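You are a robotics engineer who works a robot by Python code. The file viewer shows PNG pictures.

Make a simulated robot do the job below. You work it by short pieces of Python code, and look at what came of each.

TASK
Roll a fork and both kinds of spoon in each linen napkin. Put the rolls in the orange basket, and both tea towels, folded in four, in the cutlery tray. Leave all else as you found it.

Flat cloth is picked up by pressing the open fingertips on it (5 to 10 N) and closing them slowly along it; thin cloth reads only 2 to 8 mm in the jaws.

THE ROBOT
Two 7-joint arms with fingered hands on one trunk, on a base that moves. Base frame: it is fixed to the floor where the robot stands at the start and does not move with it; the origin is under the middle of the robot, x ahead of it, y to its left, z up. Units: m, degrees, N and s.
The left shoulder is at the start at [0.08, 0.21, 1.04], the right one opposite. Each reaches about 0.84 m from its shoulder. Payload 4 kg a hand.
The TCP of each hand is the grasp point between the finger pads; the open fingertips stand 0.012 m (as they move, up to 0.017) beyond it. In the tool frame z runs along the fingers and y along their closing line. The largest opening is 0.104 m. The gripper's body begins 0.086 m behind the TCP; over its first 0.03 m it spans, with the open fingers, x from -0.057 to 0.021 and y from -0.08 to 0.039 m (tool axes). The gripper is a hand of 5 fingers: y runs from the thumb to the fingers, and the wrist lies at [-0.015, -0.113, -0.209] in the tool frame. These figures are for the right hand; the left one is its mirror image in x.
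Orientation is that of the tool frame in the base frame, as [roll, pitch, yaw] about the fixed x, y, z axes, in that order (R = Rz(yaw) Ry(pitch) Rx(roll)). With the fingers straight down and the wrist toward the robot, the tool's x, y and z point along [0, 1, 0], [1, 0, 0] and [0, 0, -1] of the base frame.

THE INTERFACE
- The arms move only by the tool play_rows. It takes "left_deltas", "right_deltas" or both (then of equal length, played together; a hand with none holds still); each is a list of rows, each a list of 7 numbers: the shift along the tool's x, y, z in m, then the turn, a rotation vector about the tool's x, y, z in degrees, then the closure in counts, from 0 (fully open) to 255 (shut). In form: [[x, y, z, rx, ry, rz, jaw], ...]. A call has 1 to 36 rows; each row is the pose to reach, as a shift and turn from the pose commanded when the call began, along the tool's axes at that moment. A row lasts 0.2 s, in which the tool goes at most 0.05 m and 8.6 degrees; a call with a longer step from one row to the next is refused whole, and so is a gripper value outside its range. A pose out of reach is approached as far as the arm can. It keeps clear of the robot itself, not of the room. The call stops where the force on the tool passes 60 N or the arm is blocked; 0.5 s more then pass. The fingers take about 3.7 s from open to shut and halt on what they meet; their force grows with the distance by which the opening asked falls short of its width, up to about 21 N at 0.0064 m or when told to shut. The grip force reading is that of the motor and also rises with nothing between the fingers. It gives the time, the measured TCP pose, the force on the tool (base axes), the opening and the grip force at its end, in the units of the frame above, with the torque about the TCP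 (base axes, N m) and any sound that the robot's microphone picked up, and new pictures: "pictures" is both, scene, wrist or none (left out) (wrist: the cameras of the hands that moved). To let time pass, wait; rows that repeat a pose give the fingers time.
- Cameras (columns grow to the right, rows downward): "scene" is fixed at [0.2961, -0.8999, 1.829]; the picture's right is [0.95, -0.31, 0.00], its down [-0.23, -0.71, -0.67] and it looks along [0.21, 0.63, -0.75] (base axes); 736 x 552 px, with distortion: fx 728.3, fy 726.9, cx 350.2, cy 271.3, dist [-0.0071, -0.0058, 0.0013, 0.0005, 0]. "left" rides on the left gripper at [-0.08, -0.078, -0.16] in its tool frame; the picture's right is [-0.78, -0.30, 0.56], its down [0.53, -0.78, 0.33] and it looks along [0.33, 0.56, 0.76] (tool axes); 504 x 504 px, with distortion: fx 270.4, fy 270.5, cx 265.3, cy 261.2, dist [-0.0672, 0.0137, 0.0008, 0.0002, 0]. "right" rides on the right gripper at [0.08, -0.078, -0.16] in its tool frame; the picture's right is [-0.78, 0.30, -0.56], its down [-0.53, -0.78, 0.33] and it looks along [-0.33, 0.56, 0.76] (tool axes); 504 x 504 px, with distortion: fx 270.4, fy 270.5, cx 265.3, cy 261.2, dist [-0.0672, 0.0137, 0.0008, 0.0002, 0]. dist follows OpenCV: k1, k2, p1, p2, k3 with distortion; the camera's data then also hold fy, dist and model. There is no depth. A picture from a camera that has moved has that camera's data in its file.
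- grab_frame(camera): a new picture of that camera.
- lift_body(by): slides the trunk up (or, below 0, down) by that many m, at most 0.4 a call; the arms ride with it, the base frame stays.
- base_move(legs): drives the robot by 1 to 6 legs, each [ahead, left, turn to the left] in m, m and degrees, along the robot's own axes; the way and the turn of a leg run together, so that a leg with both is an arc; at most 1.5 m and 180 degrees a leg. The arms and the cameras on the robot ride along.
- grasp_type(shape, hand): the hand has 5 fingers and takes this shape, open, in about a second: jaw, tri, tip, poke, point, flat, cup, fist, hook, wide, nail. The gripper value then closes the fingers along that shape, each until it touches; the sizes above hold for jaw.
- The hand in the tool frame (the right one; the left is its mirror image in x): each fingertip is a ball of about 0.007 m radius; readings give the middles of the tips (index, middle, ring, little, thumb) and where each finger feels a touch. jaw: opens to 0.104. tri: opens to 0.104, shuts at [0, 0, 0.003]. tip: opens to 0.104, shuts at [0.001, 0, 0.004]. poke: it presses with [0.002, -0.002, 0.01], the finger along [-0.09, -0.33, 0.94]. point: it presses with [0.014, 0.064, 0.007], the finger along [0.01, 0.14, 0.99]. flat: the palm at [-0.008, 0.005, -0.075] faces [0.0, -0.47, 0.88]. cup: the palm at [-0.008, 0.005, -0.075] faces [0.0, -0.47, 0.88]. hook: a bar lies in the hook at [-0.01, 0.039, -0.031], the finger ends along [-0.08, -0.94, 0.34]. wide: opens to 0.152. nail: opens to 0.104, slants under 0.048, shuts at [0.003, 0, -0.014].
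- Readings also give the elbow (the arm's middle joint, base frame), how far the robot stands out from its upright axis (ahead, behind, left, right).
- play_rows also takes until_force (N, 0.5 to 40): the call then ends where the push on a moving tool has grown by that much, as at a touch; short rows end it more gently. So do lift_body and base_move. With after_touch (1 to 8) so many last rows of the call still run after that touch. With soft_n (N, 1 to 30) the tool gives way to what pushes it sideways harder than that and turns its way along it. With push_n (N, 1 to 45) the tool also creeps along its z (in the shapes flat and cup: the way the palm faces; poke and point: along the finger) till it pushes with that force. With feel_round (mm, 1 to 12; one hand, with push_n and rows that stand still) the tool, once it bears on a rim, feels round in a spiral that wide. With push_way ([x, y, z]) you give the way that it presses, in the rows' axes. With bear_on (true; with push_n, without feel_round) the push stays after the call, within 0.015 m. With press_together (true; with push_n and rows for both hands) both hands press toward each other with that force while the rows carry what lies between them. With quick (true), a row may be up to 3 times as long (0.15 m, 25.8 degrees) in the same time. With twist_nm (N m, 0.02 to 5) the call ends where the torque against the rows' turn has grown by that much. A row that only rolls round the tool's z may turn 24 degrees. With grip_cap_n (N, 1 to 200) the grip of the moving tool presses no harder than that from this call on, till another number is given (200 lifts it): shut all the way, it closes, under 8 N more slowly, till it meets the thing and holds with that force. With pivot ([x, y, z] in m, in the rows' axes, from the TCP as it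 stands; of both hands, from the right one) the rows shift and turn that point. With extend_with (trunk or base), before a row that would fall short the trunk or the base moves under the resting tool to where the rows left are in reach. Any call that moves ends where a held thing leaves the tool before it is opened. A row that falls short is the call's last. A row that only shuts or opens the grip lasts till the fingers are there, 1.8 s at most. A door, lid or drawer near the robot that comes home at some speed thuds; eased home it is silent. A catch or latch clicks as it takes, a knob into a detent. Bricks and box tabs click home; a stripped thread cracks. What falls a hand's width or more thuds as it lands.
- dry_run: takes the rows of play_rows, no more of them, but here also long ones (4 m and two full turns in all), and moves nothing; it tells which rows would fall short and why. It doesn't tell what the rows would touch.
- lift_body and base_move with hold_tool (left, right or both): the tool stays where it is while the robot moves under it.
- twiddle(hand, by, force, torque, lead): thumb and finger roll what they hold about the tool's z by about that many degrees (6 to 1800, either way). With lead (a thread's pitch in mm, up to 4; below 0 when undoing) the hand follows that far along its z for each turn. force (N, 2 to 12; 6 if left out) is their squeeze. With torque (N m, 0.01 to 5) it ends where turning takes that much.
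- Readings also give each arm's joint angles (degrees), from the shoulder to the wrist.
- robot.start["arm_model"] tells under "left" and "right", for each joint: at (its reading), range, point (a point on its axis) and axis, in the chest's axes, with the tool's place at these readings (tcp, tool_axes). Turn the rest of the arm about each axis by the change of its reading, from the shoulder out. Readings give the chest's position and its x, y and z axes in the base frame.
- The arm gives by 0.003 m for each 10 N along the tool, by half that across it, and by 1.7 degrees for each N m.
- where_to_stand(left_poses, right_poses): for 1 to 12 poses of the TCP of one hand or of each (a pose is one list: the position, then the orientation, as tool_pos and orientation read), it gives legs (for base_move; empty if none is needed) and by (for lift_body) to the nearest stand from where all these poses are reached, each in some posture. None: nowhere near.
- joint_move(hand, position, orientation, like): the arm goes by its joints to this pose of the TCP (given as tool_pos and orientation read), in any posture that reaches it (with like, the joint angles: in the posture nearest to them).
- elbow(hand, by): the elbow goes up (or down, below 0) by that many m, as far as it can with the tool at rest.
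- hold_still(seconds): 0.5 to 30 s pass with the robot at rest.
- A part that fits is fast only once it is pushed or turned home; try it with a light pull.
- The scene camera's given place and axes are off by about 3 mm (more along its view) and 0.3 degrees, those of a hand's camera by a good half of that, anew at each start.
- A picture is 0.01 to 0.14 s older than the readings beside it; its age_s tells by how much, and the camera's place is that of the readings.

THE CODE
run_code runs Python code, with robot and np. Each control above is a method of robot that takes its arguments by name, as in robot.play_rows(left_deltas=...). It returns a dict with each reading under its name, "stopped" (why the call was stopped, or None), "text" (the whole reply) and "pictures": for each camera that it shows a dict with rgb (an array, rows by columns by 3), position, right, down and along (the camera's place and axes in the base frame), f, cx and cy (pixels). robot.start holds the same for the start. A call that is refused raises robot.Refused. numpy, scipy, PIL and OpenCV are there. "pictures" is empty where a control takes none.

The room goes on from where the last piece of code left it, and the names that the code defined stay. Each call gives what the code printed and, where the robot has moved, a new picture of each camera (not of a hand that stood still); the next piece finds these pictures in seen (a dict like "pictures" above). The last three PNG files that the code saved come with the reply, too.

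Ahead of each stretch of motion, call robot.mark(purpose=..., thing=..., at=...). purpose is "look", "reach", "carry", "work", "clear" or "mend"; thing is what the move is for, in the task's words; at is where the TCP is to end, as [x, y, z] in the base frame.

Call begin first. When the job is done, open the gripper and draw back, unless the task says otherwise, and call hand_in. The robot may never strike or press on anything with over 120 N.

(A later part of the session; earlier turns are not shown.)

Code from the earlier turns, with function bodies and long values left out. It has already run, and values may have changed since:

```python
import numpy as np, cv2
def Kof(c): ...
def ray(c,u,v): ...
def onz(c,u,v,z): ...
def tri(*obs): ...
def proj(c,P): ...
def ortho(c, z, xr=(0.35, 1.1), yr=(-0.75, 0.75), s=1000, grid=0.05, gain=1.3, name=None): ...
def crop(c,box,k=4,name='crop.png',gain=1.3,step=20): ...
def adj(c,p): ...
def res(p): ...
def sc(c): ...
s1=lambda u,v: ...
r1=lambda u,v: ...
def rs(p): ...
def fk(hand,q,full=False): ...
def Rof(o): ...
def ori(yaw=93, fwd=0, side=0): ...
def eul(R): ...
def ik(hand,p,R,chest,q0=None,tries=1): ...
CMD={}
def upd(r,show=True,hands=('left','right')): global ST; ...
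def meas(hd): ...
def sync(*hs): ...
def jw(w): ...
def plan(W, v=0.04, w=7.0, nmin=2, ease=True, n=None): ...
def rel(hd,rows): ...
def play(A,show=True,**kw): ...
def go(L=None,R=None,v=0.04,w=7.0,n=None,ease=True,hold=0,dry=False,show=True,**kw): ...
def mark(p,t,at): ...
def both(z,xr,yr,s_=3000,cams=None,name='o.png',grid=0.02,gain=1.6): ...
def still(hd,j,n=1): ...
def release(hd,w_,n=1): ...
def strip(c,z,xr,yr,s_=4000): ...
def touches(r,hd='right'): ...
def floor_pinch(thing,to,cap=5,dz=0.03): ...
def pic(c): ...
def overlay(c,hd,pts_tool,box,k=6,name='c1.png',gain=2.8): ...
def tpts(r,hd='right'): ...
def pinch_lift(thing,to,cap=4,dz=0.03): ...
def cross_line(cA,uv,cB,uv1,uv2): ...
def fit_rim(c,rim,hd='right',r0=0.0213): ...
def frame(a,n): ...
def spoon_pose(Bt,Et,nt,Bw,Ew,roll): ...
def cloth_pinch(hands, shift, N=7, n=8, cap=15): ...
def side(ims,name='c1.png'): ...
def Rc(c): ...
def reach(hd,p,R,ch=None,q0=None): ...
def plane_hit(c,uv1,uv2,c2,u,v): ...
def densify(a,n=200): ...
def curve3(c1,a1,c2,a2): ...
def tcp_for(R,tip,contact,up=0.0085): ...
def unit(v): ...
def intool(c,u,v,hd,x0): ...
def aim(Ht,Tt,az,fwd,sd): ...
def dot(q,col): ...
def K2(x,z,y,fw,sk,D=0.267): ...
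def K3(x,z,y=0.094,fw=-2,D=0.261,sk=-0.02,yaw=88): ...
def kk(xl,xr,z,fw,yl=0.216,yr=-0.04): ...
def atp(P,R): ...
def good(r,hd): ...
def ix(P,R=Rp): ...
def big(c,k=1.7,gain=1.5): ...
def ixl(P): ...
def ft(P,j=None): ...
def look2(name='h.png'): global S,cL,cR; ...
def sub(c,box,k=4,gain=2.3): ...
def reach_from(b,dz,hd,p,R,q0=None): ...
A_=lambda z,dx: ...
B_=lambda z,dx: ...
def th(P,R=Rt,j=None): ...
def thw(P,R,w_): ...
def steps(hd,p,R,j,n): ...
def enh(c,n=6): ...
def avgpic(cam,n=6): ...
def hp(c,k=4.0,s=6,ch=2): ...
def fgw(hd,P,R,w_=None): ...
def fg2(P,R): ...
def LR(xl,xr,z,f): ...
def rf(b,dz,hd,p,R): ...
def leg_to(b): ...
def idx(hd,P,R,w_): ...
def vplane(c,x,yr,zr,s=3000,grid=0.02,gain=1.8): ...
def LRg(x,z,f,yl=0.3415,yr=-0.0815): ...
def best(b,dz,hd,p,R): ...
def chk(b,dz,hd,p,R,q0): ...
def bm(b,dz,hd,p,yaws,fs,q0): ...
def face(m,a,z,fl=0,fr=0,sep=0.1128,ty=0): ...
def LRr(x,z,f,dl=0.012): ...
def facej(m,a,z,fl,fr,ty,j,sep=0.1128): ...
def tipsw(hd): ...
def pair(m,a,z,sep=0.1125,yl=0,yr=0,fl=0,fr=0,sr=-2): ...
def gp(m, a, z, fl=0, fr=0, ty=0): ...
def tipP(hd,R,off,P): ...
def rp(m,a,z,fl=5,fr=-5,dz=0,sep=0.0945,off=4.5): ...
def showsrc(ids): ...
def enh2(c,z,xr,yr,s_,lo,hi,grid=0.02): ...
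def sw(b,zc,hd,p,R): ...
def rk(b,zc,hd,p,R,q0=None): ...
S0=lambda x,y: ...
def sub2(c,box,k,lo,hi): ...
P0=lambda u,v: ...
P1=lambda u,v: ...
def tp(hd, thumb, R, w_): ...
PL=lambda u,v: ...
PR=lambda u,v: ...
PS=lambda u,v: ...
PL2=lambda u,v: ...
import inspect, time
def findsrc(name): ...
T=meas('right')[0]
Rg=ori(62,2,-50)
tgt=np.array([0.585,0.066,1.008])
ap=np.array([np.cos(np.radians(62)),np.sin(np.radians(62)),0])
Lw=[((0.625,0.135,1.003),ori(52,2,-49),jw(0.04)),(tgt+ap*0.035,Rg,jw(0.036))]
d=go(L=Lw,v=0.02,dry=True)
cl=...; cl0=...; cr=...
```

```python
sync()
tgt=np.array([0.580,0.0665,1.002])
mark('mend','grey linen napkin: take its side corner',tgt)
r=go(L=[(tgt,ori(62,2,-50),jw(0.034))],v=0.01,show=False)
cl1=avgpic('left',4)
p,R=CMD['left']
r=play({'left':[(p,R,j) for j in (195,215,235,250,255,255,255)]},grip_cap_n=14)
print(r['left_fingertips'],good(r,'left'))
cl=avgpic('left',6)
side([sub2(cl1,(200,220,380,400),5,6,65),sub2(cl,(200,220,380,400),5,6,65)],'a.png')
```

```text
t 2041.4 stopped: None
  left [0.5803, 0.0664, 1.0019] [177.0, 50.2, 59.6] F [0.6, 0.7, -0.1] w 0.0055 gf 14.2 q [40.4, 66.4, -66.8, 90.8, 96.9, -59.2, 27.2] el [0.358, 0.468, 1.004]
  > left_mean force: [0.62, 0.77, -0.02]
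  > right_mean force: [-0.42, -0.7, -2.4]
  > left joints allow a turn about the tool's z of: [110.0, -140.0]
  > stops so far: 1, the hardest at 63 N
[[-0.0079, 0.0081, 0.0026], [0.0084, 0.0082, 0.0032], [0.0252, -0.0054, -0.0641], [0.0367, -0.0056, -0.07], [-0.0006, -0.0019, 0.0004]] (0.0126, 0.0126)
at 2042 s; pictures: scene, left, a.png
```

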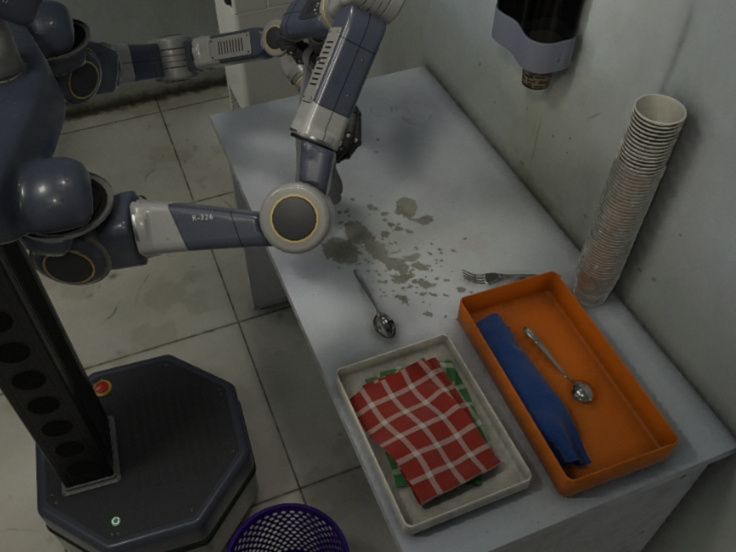

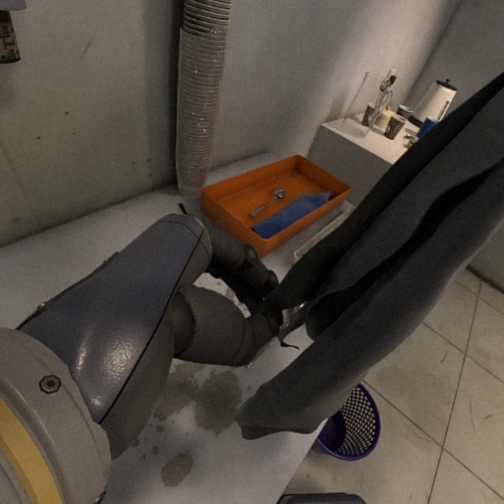

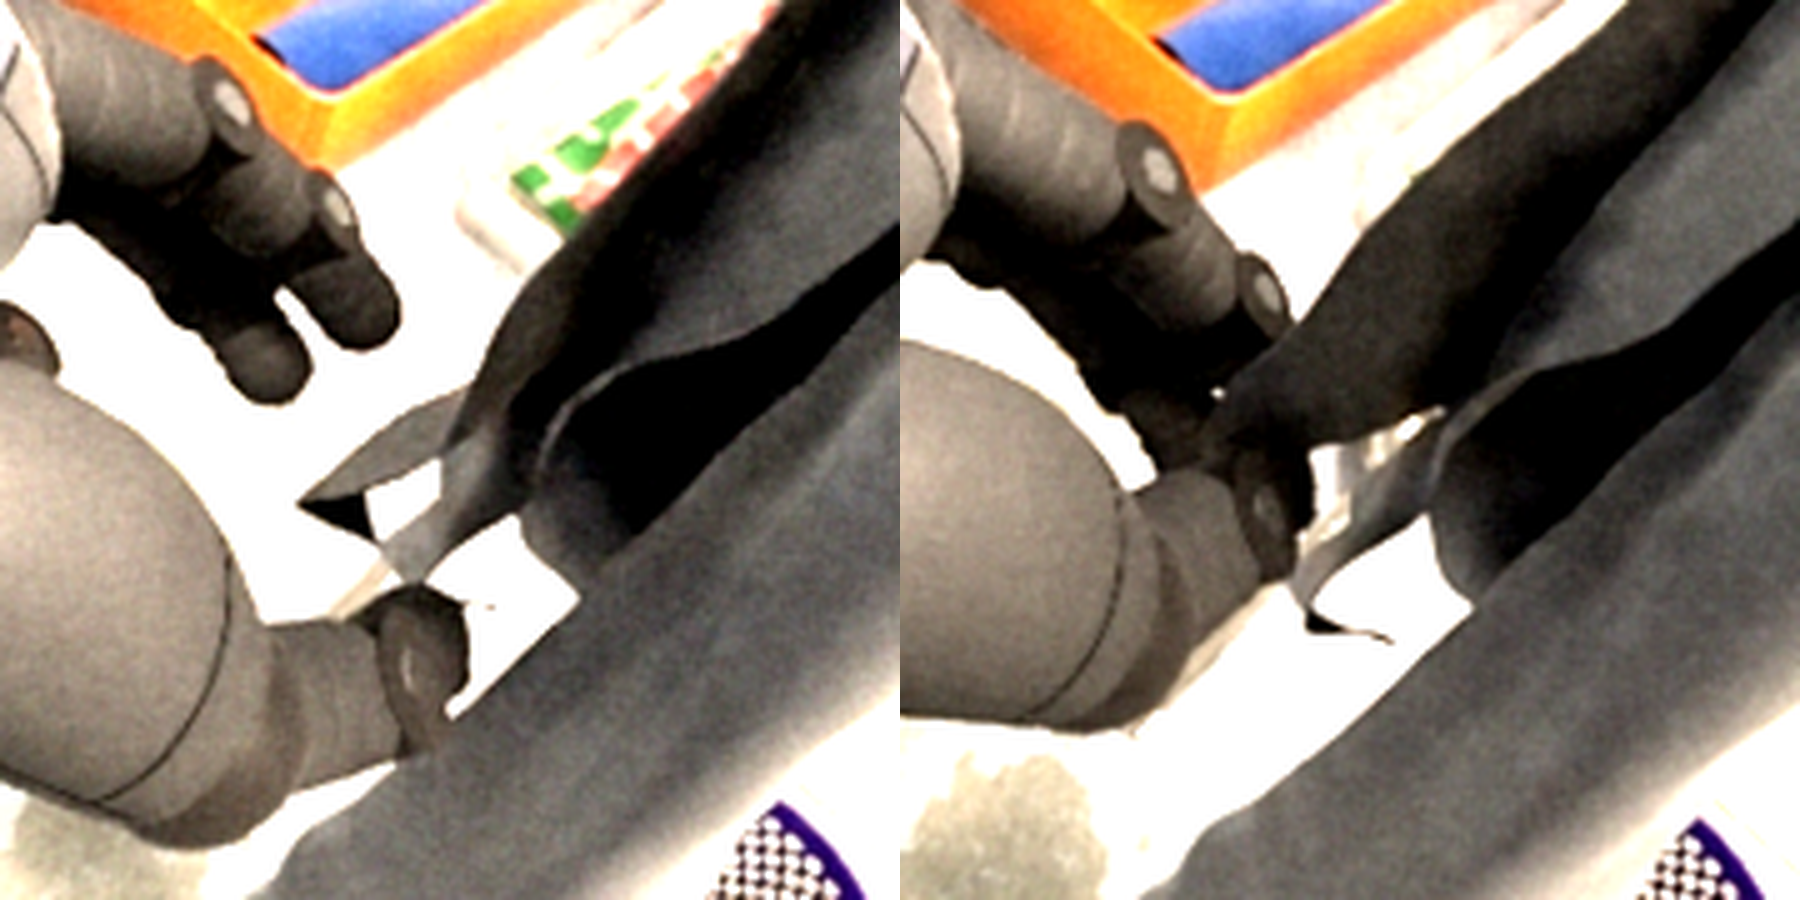

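```python
sync()
Rw=[((0.565,0.055,1.185),ori(200,10,-22),255),((0.585,0.025,1.145),ori(160,15,-8),255),((0.61,0.01,1.10),ori(125,15,6),255),((0.63,0.01,1.085),ori(100,14,12),255)]
Lw=[((0.60,0.115,1.005),ori(64,4,-44),255),((0.618,0.165,1.02),ori(70,8,-34),255),((0.628,0.196,1.06),ori(76,12,-22),255),((0.63,0.205,1.085),ori(80,14,-14),255)]
print([round(float(np.linalg.norm(np.subtract(a[0],b[0]))),3) for a,b in zip(Lw,Rw)])
d=go(L=Lw,R=Rw,v=0.02,dry=True)
if 'every row is in reach' in d['text']:
    mark('mend','grey linen napkin: spread it',Lw[-1][0])
    r=go(L=Lw,R=Rw,v=0.018,w=6,hold=3)
    print(good(r,'left'),good(r,'right'))
    time.sleep(1.5)
    cl=avgpic('left',5);cr=avgpic('right',5);cs=avgpic('scene',3)
    side([big(cl,1.7,2.0),big(cr,1.7,2.0)],'a.png');sub2(cs,(260,20,440,260),4,10,150).save('b.png')
```

```text
[0.193, 0.191, 0.191, 0.195]
20 rows; every row is in reach
left fingertips at the last pose, as now bent (base frame): [[0.636, 0.195, 1.086], [0.639, 0.21, 1.083], [0.618, 0.248, 1.141], [0.619, 0.26, 1.141], [0.627, 0.204, 1.085]]
right fingertips at the last pose, as now bent (base frame): [[0.634, 0.02, 1.085], [0.636, 0.003, 1.081], [0.618, -0.031, 1.141], [0.619, -0.044, 1.142], [0.627, 0.01, 1.083]]
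t 2047.1 stopped: None
  left [0.6291, 0.2052, 1.0856] [165.2, 13.5, 76.7] F [-1.6, -0.1, 0.4] w 0.0055 gf 13.5 q [52.6, 91.2, -64.3, 103.3, 72.2, -67.6, 46.0] el [0.332, 0.527, 1.129]
  right [0.6297, 0.0089, 1.0851] [165.7, -11.4, 102.8] F [-0.9, 0.6, -1.3] w 0.0007 gf 13.8 q [36.2, 92.5, -65.2, 100.7, 62.5, -74.1, 56.0] el [0.385, -0.335, 1.136]
  > left_mean force: [-1.55, 0.06, 0.31]
  > right_mean force: [-1.13, 0.62, -1.21]
  > left joints allow a turn about the tool's z of: [140.0, -90.0]
  > right joints allow a turn about the tool's z of: [90.0, -140.0]
  > stops so far: 1, the hardest at 63 N
(0.0126, 0.0126) (0.011, 0.011)
at 2048 s; pictures: scene, right, left, a.png, b.png
```

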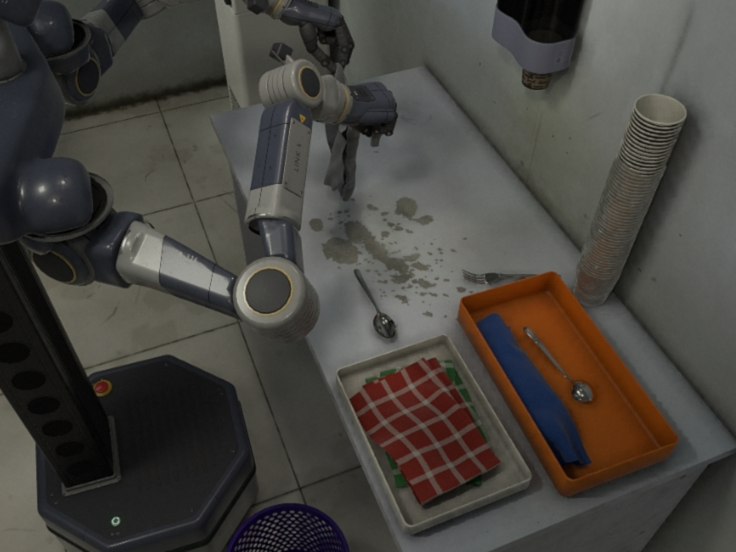

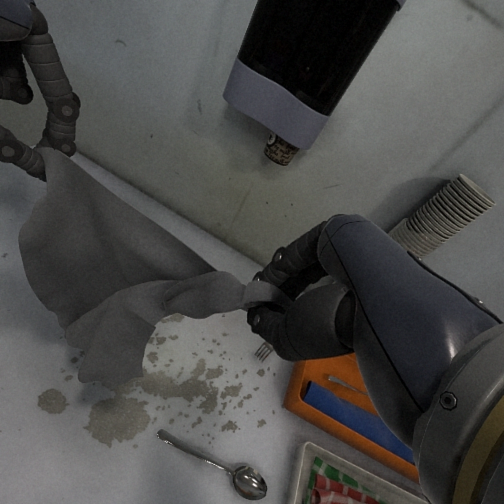

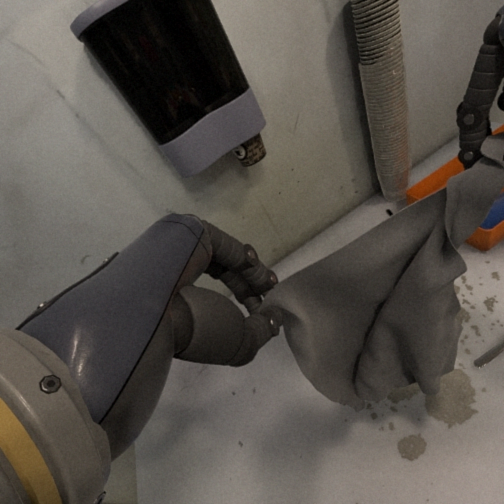

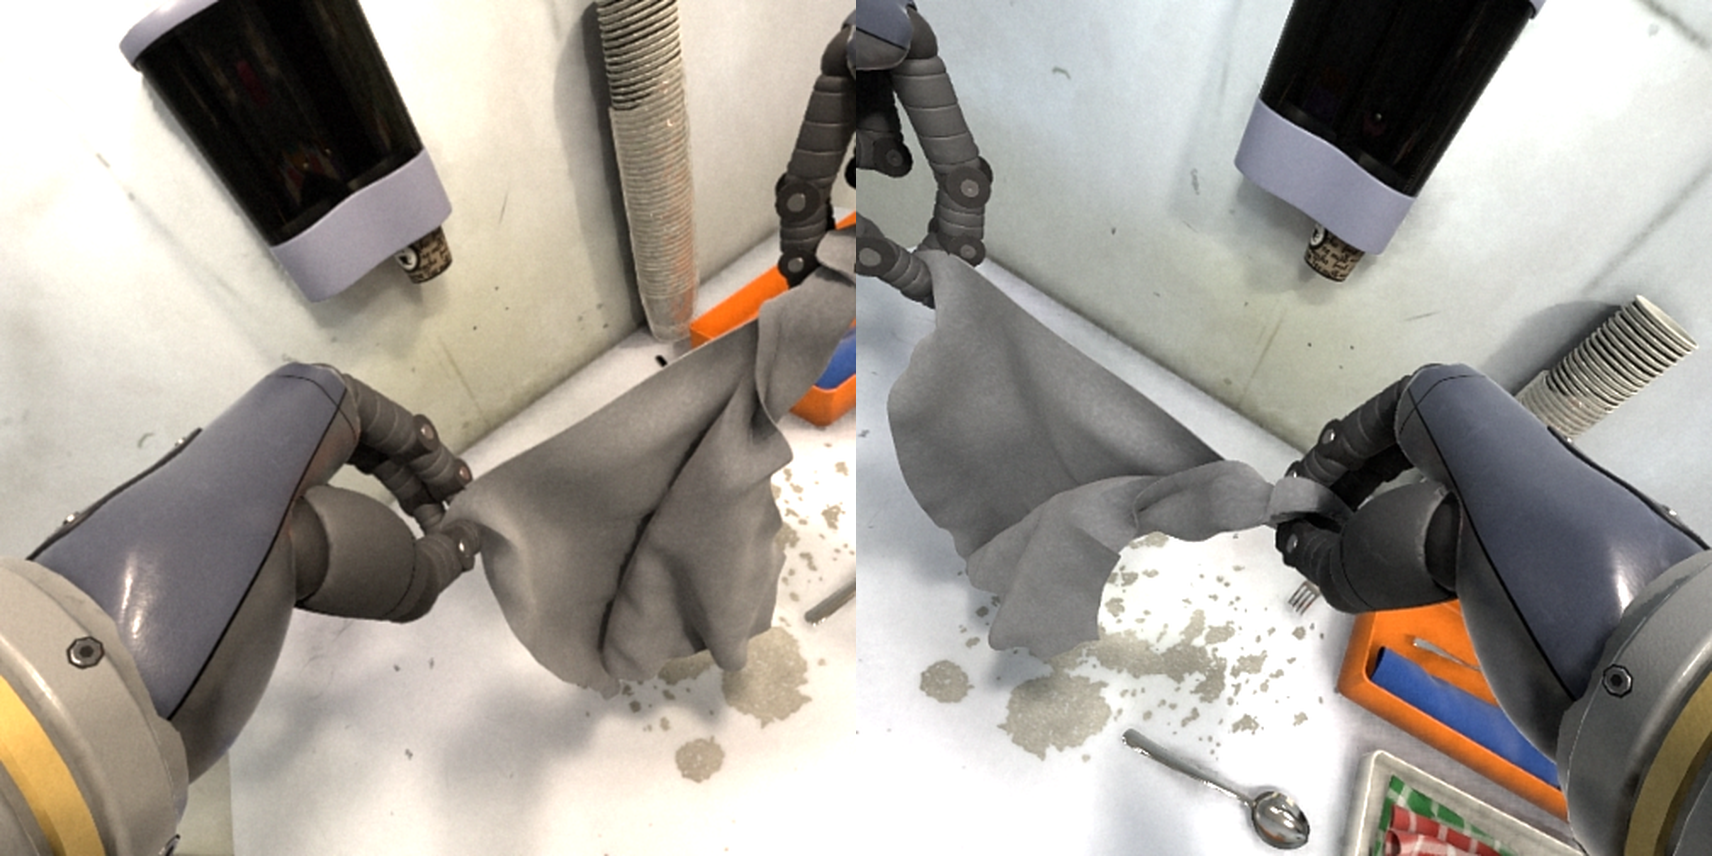

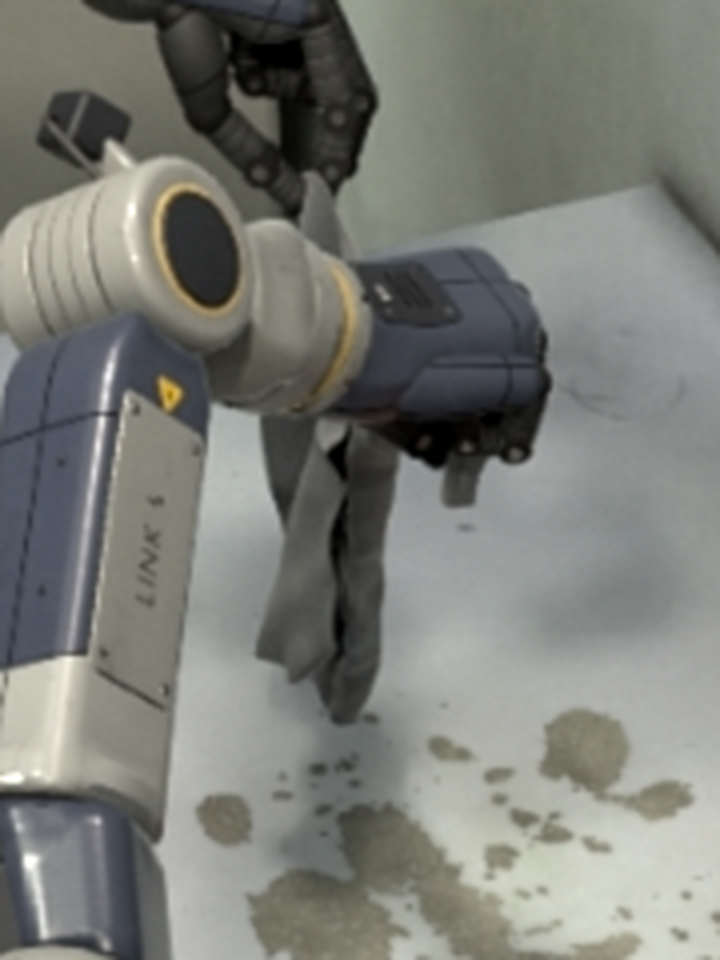

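```python
cl=avgpic('left',10);cr=avgpic('right',10)
sub2(cr,(50,240,310,400),6,45,115).save('a.png');sub2(cl,(340,110,504,420),4,30,100).save('b.png')
```

```text
at 2048 s; pictures: a.png, b.png
```

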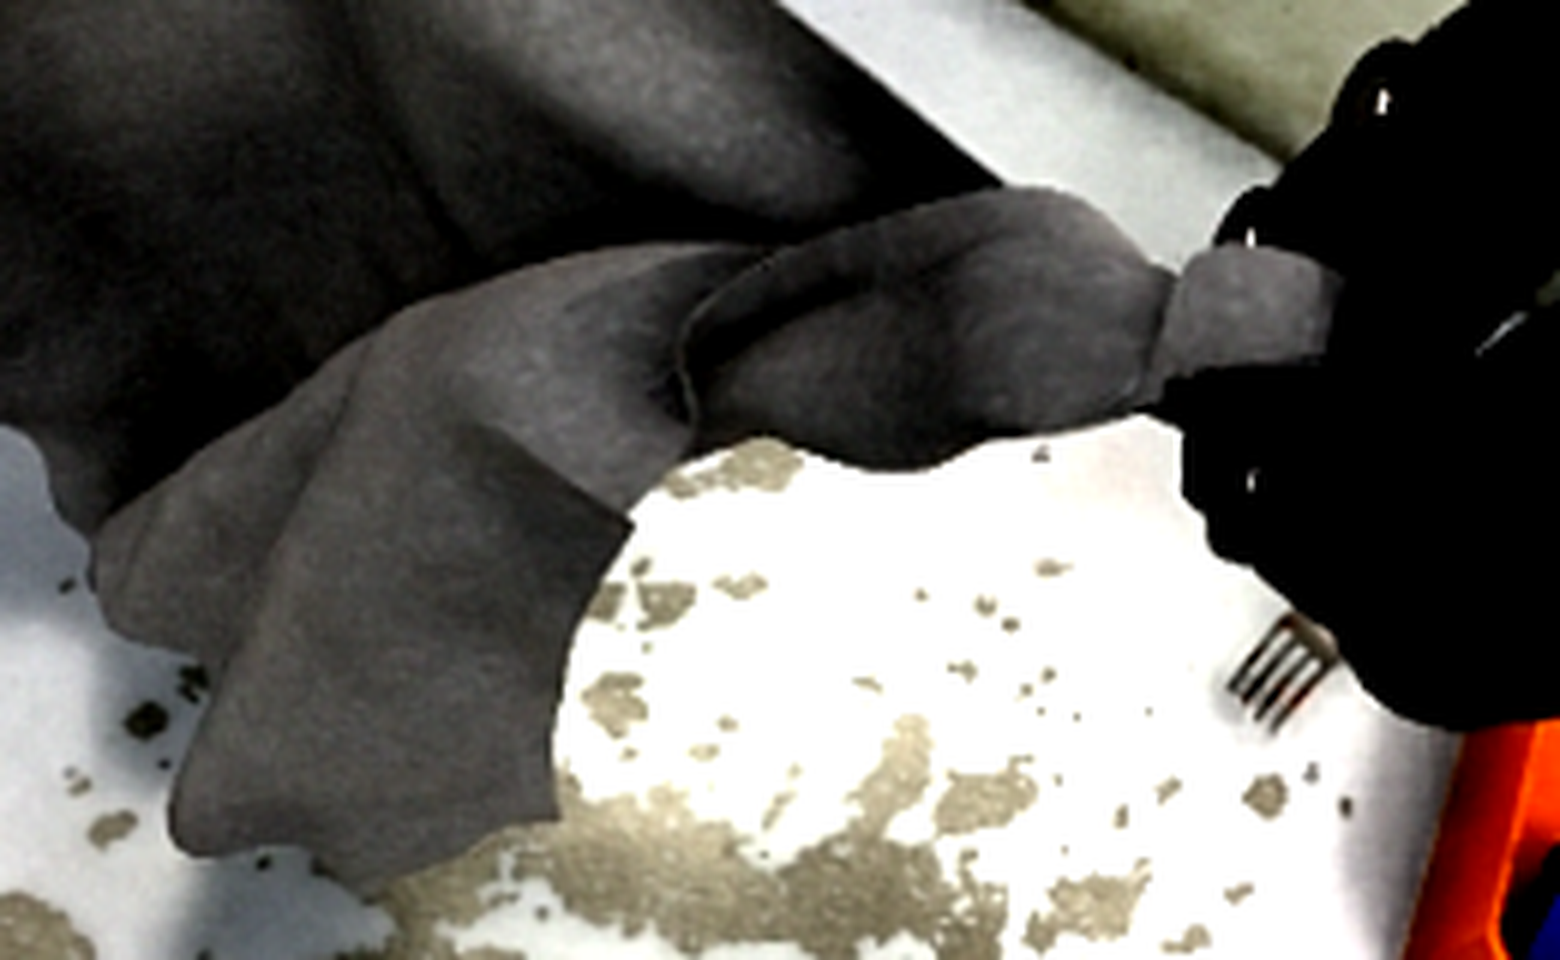

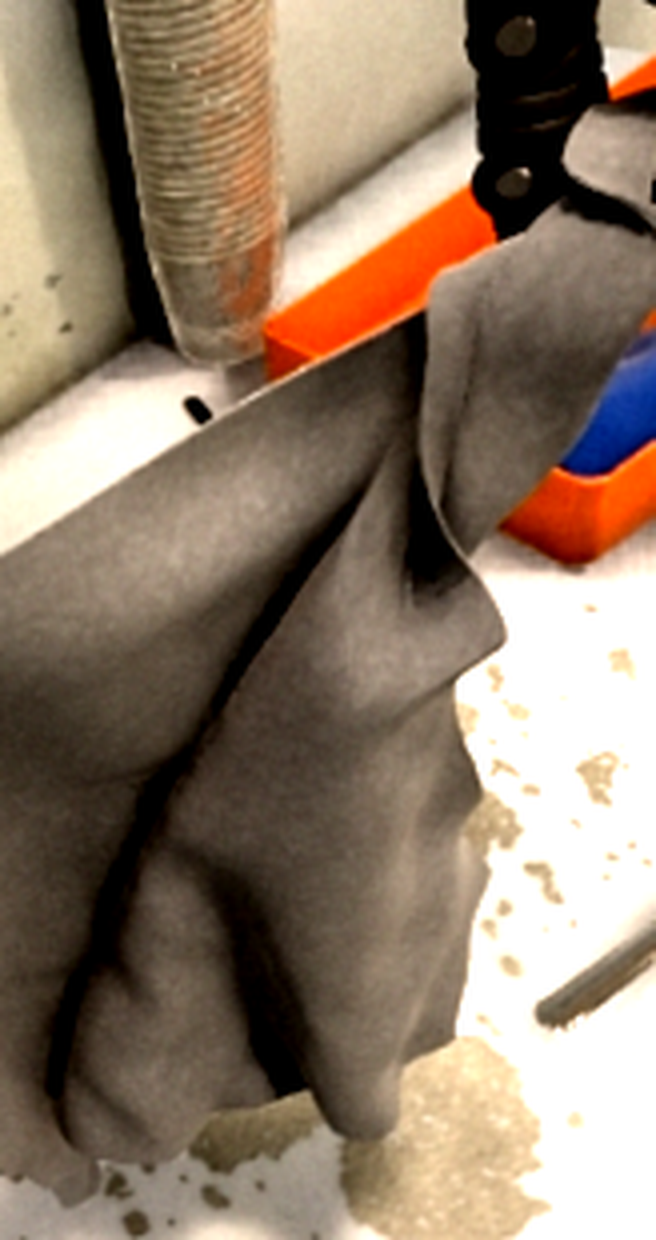

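```python
sync()
pR,RR=CMD['right']
Lw=[((0.628,0.195,1.13),ori(80,17,-14),255),((0.625,0.18,1.17),ori(80,20,-14),255)]
Rw=[((0.632,0.025,1.065),ori(102,12,22),255),((0.635,0.04,1.04),ori(104,10,32),255)]
Rw2=[((0.635,-0.015,1.02),ori(106,8,40),jw(0.055)),((0.635,-0.01,0.93),ori(110,4,48),jw(0.05))]
d=go(L=Lw,R=Rw,v=0.02,dry=True)
if 'every row is in reach' in d['text']:
    mark('mend','grey linen napkin: let the twist fall out',Lw[-1][0])
    r=go(L=Lw,R=Rw,v=0.018,w=5,show=False)
    p,R=CMD['right']
    r=play({'right':[(p,R,jw(0.025)),(p+[0,-0.008,0.003],R,jw(0.05))]},show=False)
    r=go(R=Rw2,L=[((0.625,0.18,1.185),None,255),((0.625,0.18,1.20),ori(80,22,-14),255)],v=0.018,hold=3)
    print(good(r,'left'))
    time.sleep(1.8)
    cl=avgpic('left',5);cr=avgpic('right',5);cs=avgpic('scene',3)
    side([big(cl,1.7,2.0),big(cr,1.7,2.0)],'a.png');sub2(cs,(260,0,440,240),4,10,150).save('b.png')
```

```text
7 rows; every row is in reach
left fingertips at the last pose, as now bent (base frame): [[0.631, 0.17, 1.171], [0.634, 0.186, 1.168], [0.609, 0.223, 1.223], [0.609, 0.236, 1.223], [0.623, 0.179, 1.169]]
right fingertips at the last pose, as now bent (base frame): [[0.639, 0.051, 1.042], [0.641, 0.035, 1.033], [0.638, -0.016, 1.081], [0.64, -0.028, 1.077], [0.633, 0.042, 1.039]]
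t 2053.8 stopped: None
  left [0.6259, 0.1794, 1.1997] [157.6, 12.9, 74.4] F [-1.1, 1.0, -0.5] w 0.0055 gf 14.2 q [46.4, 100.8, -51.6, 97.8, 74.6, -74.7, 46.9] el [0.357, 0.503, 1.175]
  right [0.6349, -0.0087, 0.929] [173.9, -47.9, 114.6] F [-0.3, -0.4, -1.0] w 0.0506 gf 0.1 q [44.6, 55.9, -63.6, 80.9, 92.0, -60.2, 11.2] el [0.314, -0.326, 0.956]
  > left_mean force: [-1.05, 0.92, -0.49]
  > right_mean force: [-0.28, -0.12, -1.04]
  > left joints allow a turn about the tool's z of: [120.0, 0.0]
  > right joints allow a turn about the tool's z of: [140.0, -90.0]
  > stops so far: 1, the hardest at 63 N
(0.0126, 0.0126)
at 2056 s; pictures: scene, right, left, a.png, b.png
```

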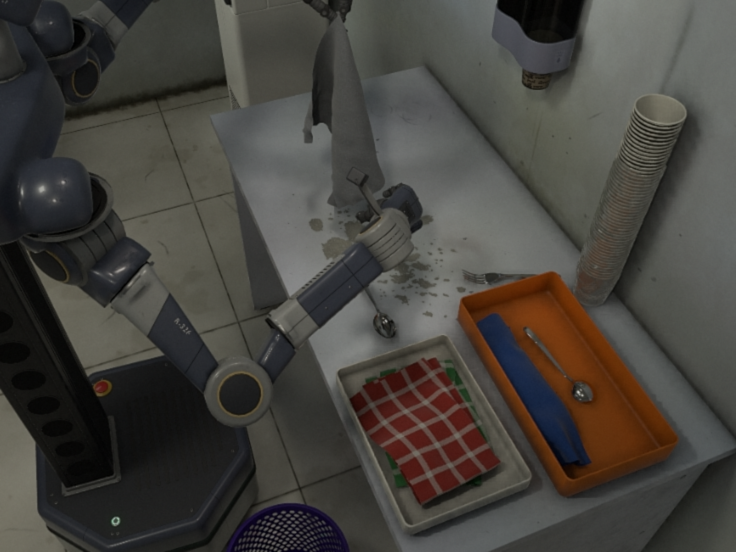

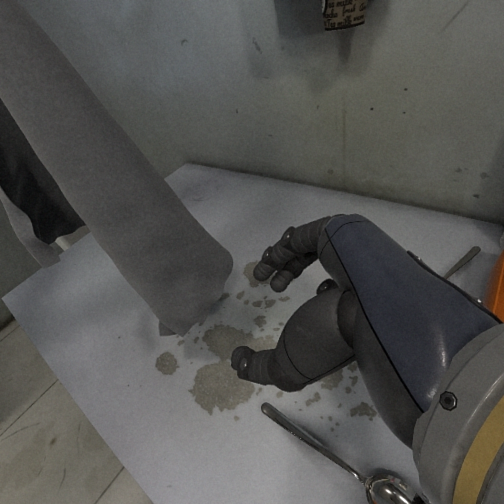

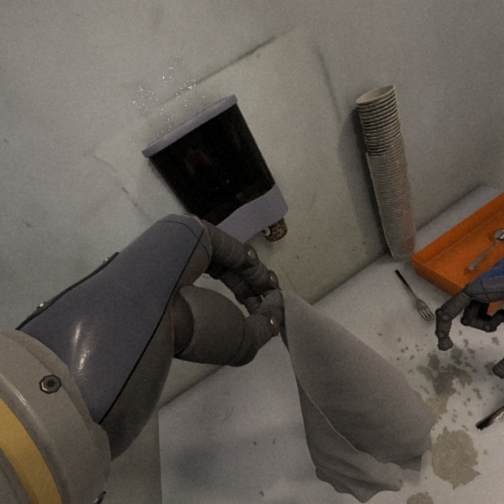

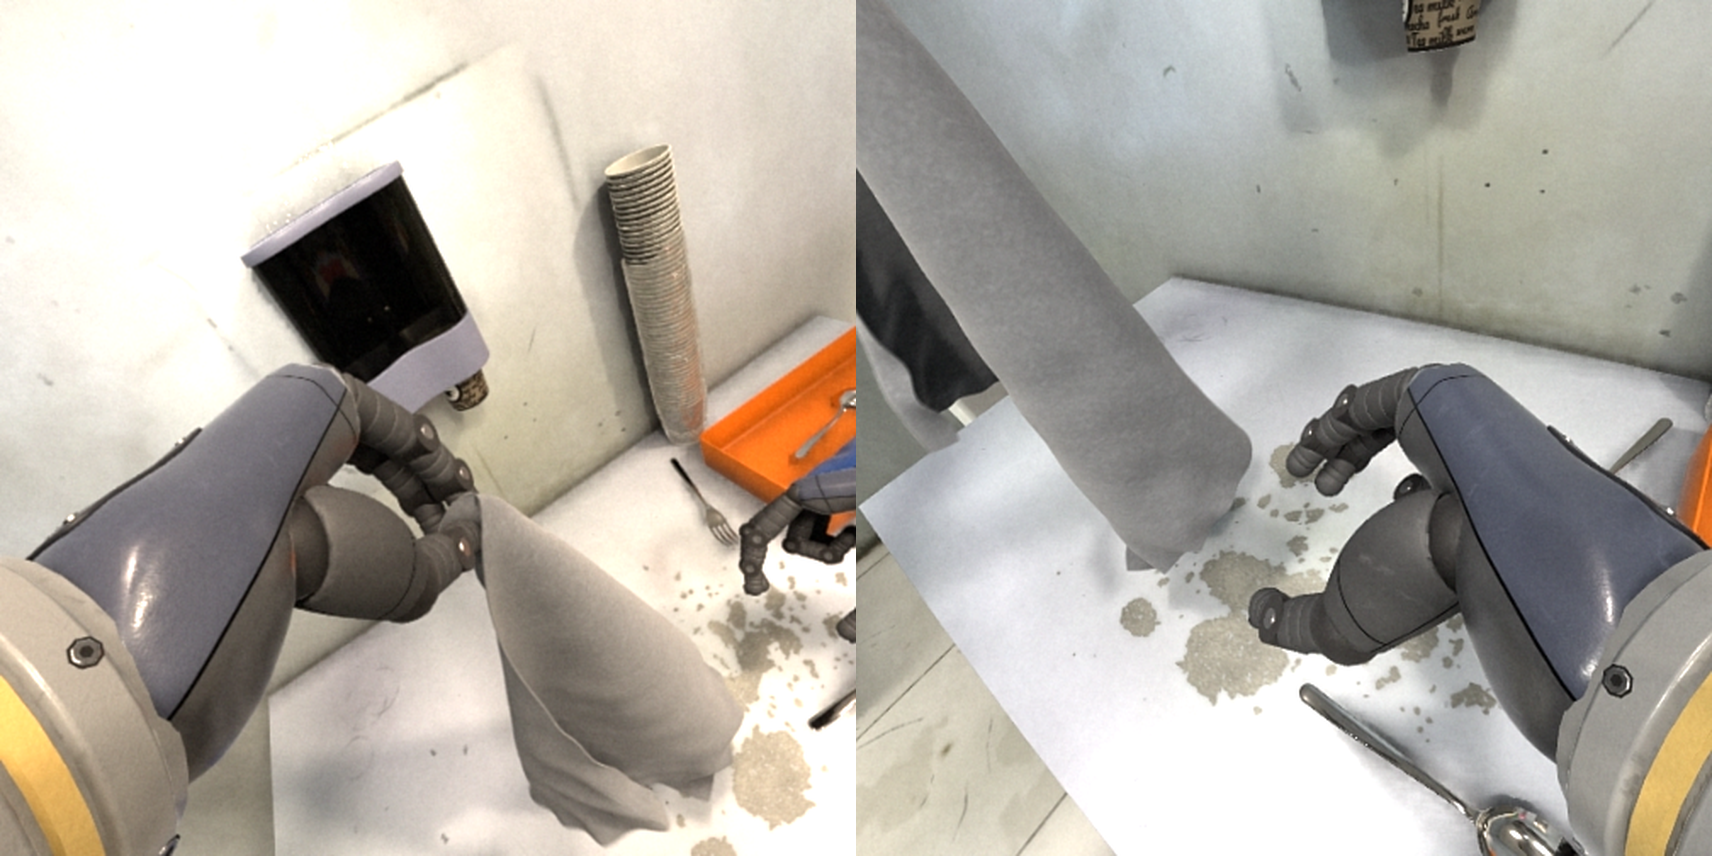

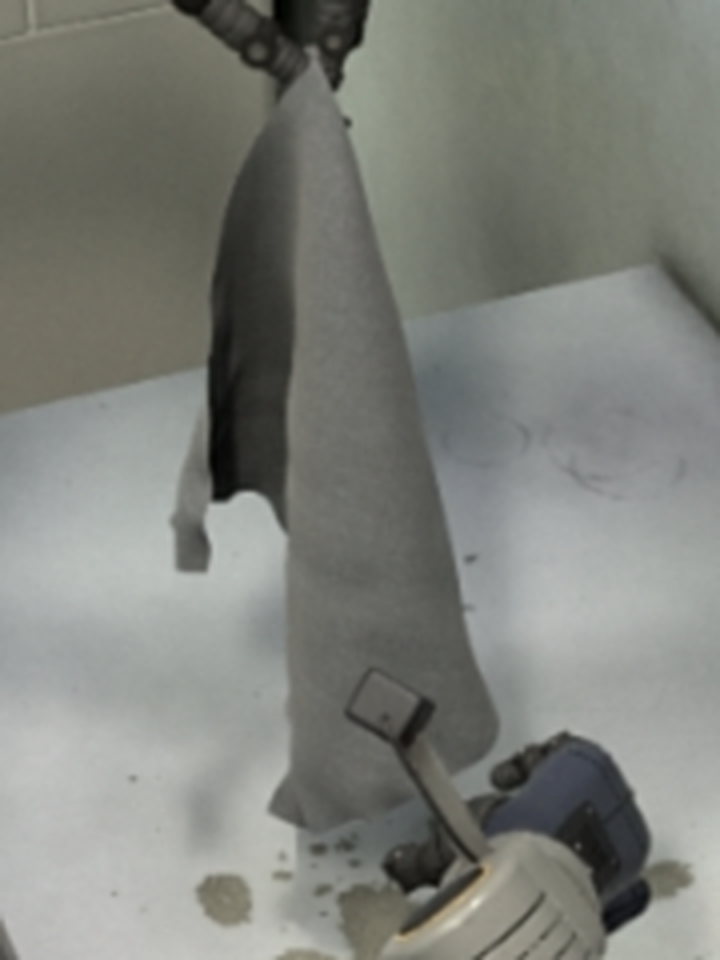

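```python
cl=avgpic('left',8);cr=avgpic('right',8);cs=avgpic('scene',6)
T=meas('left')[0]
for nm,a,b in [('side',(45,267),(304,143)),('side2',(60,258),(312,142.5)),('bulge',(232,262),(384.5,183)),('botL',(159,335),(327,202)),('bot',(184,335),(337,207)),('in',(47,242),(313,124.5))]:
    P,e=tri((cr,*a),(cs,*b));print(nm,P,e,round(float(np.linalg.norm(P-T)),3),proj(cl,P).round(0))
side([sub2(cl,(280,370,460,504),5,30,110),sub2(cr,(0,170,250,360),4,25,120)],'a.png')
```

```text
side [0.553  0.1739 0.9562] [0.0008, 0.0008] 0.254 [[397. 491.]]
side2 [0.5672 0.1681 0.958 ] [0.0005, 0.0005] 0.249 [[393. 474.]]
bulge [0.6823 0.0804 0.893 ] [0.0032, 0.0032] 0.327 [[398. 373.]]
botL [0.5816 0.1298 0.8328] [0.0002, 0.0002] 0.373 [[423. 468.]]
bot [0.5969 0.1026 0.8367] [0.0033, 0.0033] 0.372 [[430. 446.]]
in [0.5744 0.2018 0.9673] [0.0068, 0.0068] 0.239 [[361. 481.]]
at 2059 s; pictures: a.png
```

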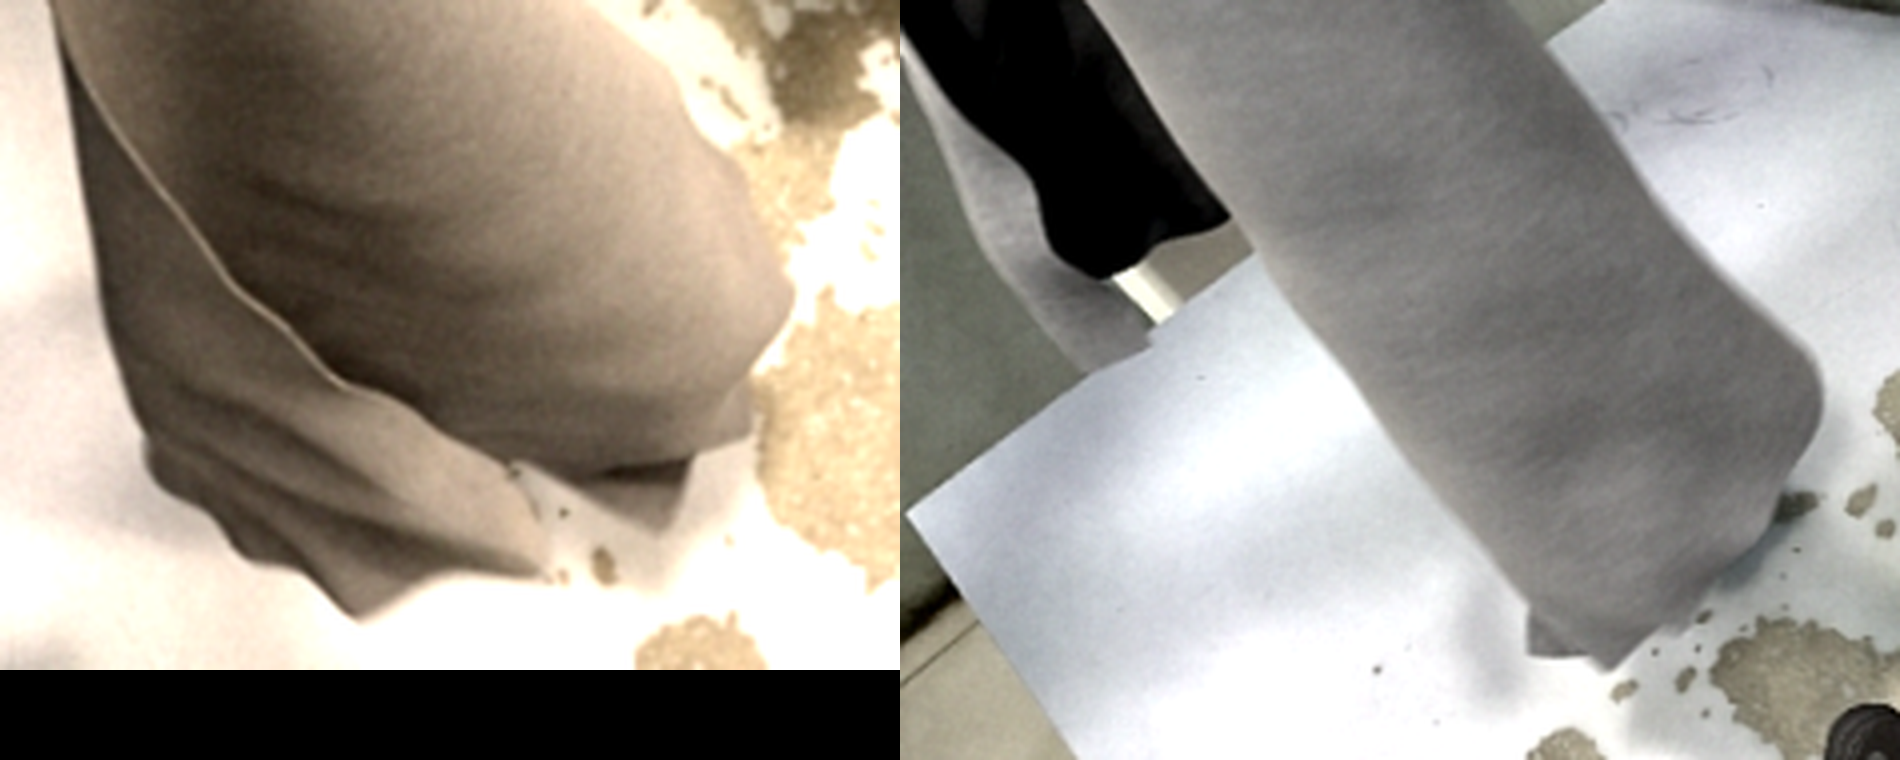

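```python
for a,b,c in [((390,486),(45,265),(304,143)),((390,486),(62,257),(312,143)),((382,462),(62,257),(312,143)),((382,462),(20,228),(303,130))]:
    print(tri((cl,*a),(cr,*b)),tri((cl,*a),(cs,*c)),tri((cl,*a),(cr,*b),(cs,*c)))
side([sub2(cl,(350,440,430,504),11,60,125),sub2(cr,(0,190,90,290),8,40,130),sub2(cs,(290,95,335,155),12,40,140)],'a.png')
```

```text
(array([0.5571, 0.1773, 0.9575]), [0.0026, 0.0026]) (array([0.5571, 0.1781, 0.9526]), [0.0035, 0.0035]) (array([0.5559, 0.1773, 0.9555]), [0.0042, 0.0018, 0.0034])
(array([0.5651, 0.1784, 0.952 ]), [0.0042, 0.0042]) (array([0.5654, 0.1777, 0.9481]), [0.0038, 0.0038]) (array([0.5664, 0.1775, 0.9509]), [0.0053, 0.0036, 0.003])
(array([0.5749, 0.1709, 0.9585]), [0.0059, 0.0059]) (array([0.5747, 0.1721, 0.9546]), [0.0071, 0.0071]) (array([0.5726, 0.1712, 0.9565]), [0.0087, 0.0032, 0.0056])
(array([0.5665, 0.1706, 0.9985]), [0.004, 0.004]) (array([0.5619, 0.1715, 0.9905]), [0.0105, 0.0105]) (array([0.5616, 0.1706, 0.9946]), [0.0097, 0.0027, 0.0116])
at 2059 s; pictures: none, as the robot has not moved
```

```python
side([sub2(cl,(350,440,430,504),9,60,125),sub2(cr,(0,190,90,290),6,40,130),sub2(cs,(290,95,335,155),10,40,140)],'b.png')
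```

```text
at 2059 s; pictures: b.png
```

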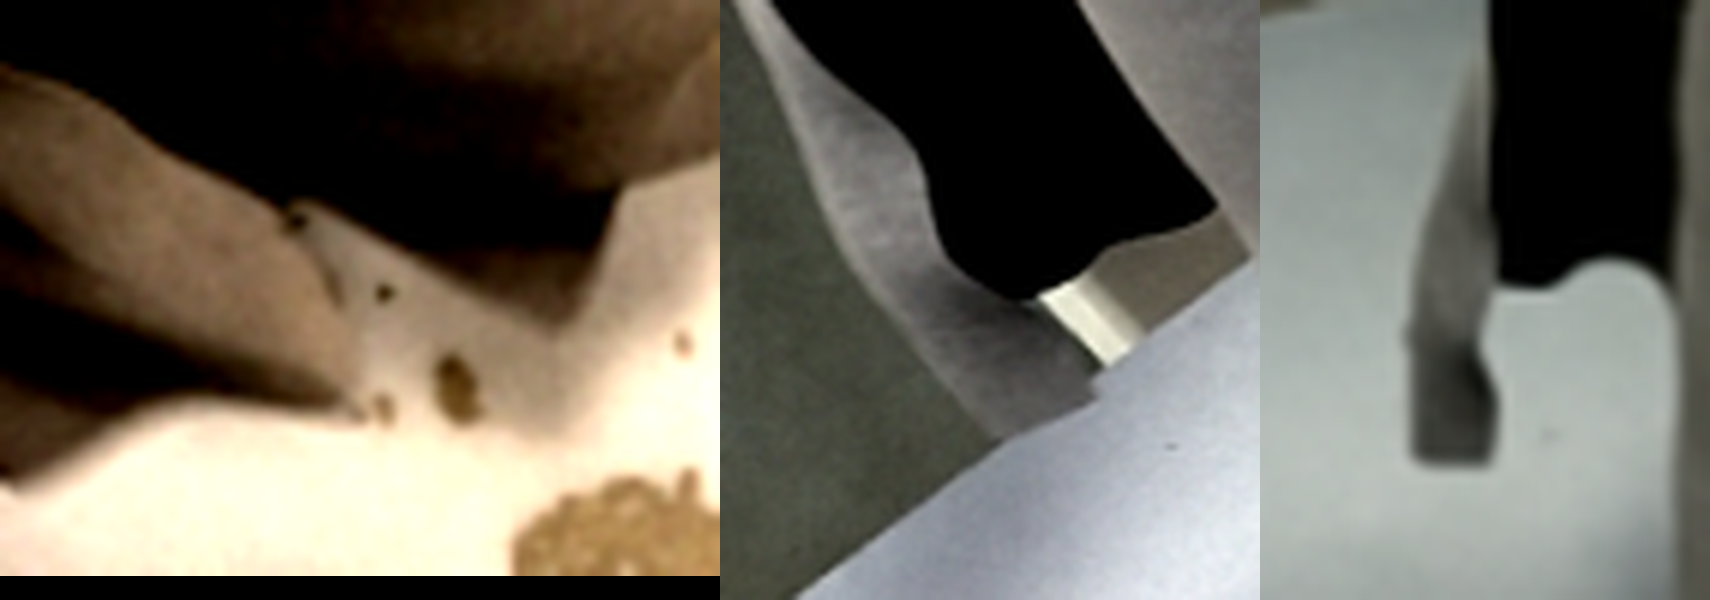

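```python
sync()
tgt=np.array([0.561,0.180,0.968]);ap=np.array([np.cos(np.radians(62)),np.sin(np.radians(62)),0])
Rg=ori(62,3,46)
Rw=[((0.575,0.02,0.945),ori(92,4,47),jw(0.044)),((0.532,0.09,0.962),ori(72,3,46),jw(0.038)),(tgt-ap*0.03,Rg,jw(0.036))]
d=go(R=Rw,v=0.02,dry=True)
if 'every row is in reach' in d['text']:
    mark('mend','grey linen napkin: take the next corner',tgt)
    r=go(R=Rw,v=0.018,w=5,hold=1)
    cr0=cr
    cl=avgpic('left',6);cr=avgpic('right',6);cs=avgpic('scene',4)
    side([sub2(cl,(324,380,504,504),5,25,125),sub2(cr,(130,190,350,400),4,15,120)],'a.png')
    print(proj(cr,[0.553,0.174,0.956]),proj(cr,[0.567,0.168,0.958]),tipsw('right'))
```

```text
13 rows; every row is in reach
right fingertips at the last pose, as now bent (base frame): [[0.579, 0.147, 0.974], [0.574, 0.136, 0.961], [0.513, 0.107, 0.989], [0.506, 0.096, 0.985], [0.519, 0.171, 0.965]]
t 2064.6 stopped: None
  right [0.5467, 0.1544, 0.9692] [176.1, -45.7, 64.9] F [-0.9, -1.9, -2.1] w 0.0367 gf 0.1 q [5.6, 50.5, -68.2, 113.6, 1.1, -95.1, 113.7] el [0.379, -0.183, 0.935]
  > right joints allow a turn about the tool's z of: [60.0, -240.0]
  > stops so far: 1, the hardest at 63 N
[[236.60760775 318.30266301]] [[241.55077127 300.23481575]] [[0.5725, 0.1509, 0.9744], [0.5674, 0.1403, 0.9605], [0.5259, 0.1682, 0.9653]]
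at 2065 s; pictures: scene, right, a.png
```

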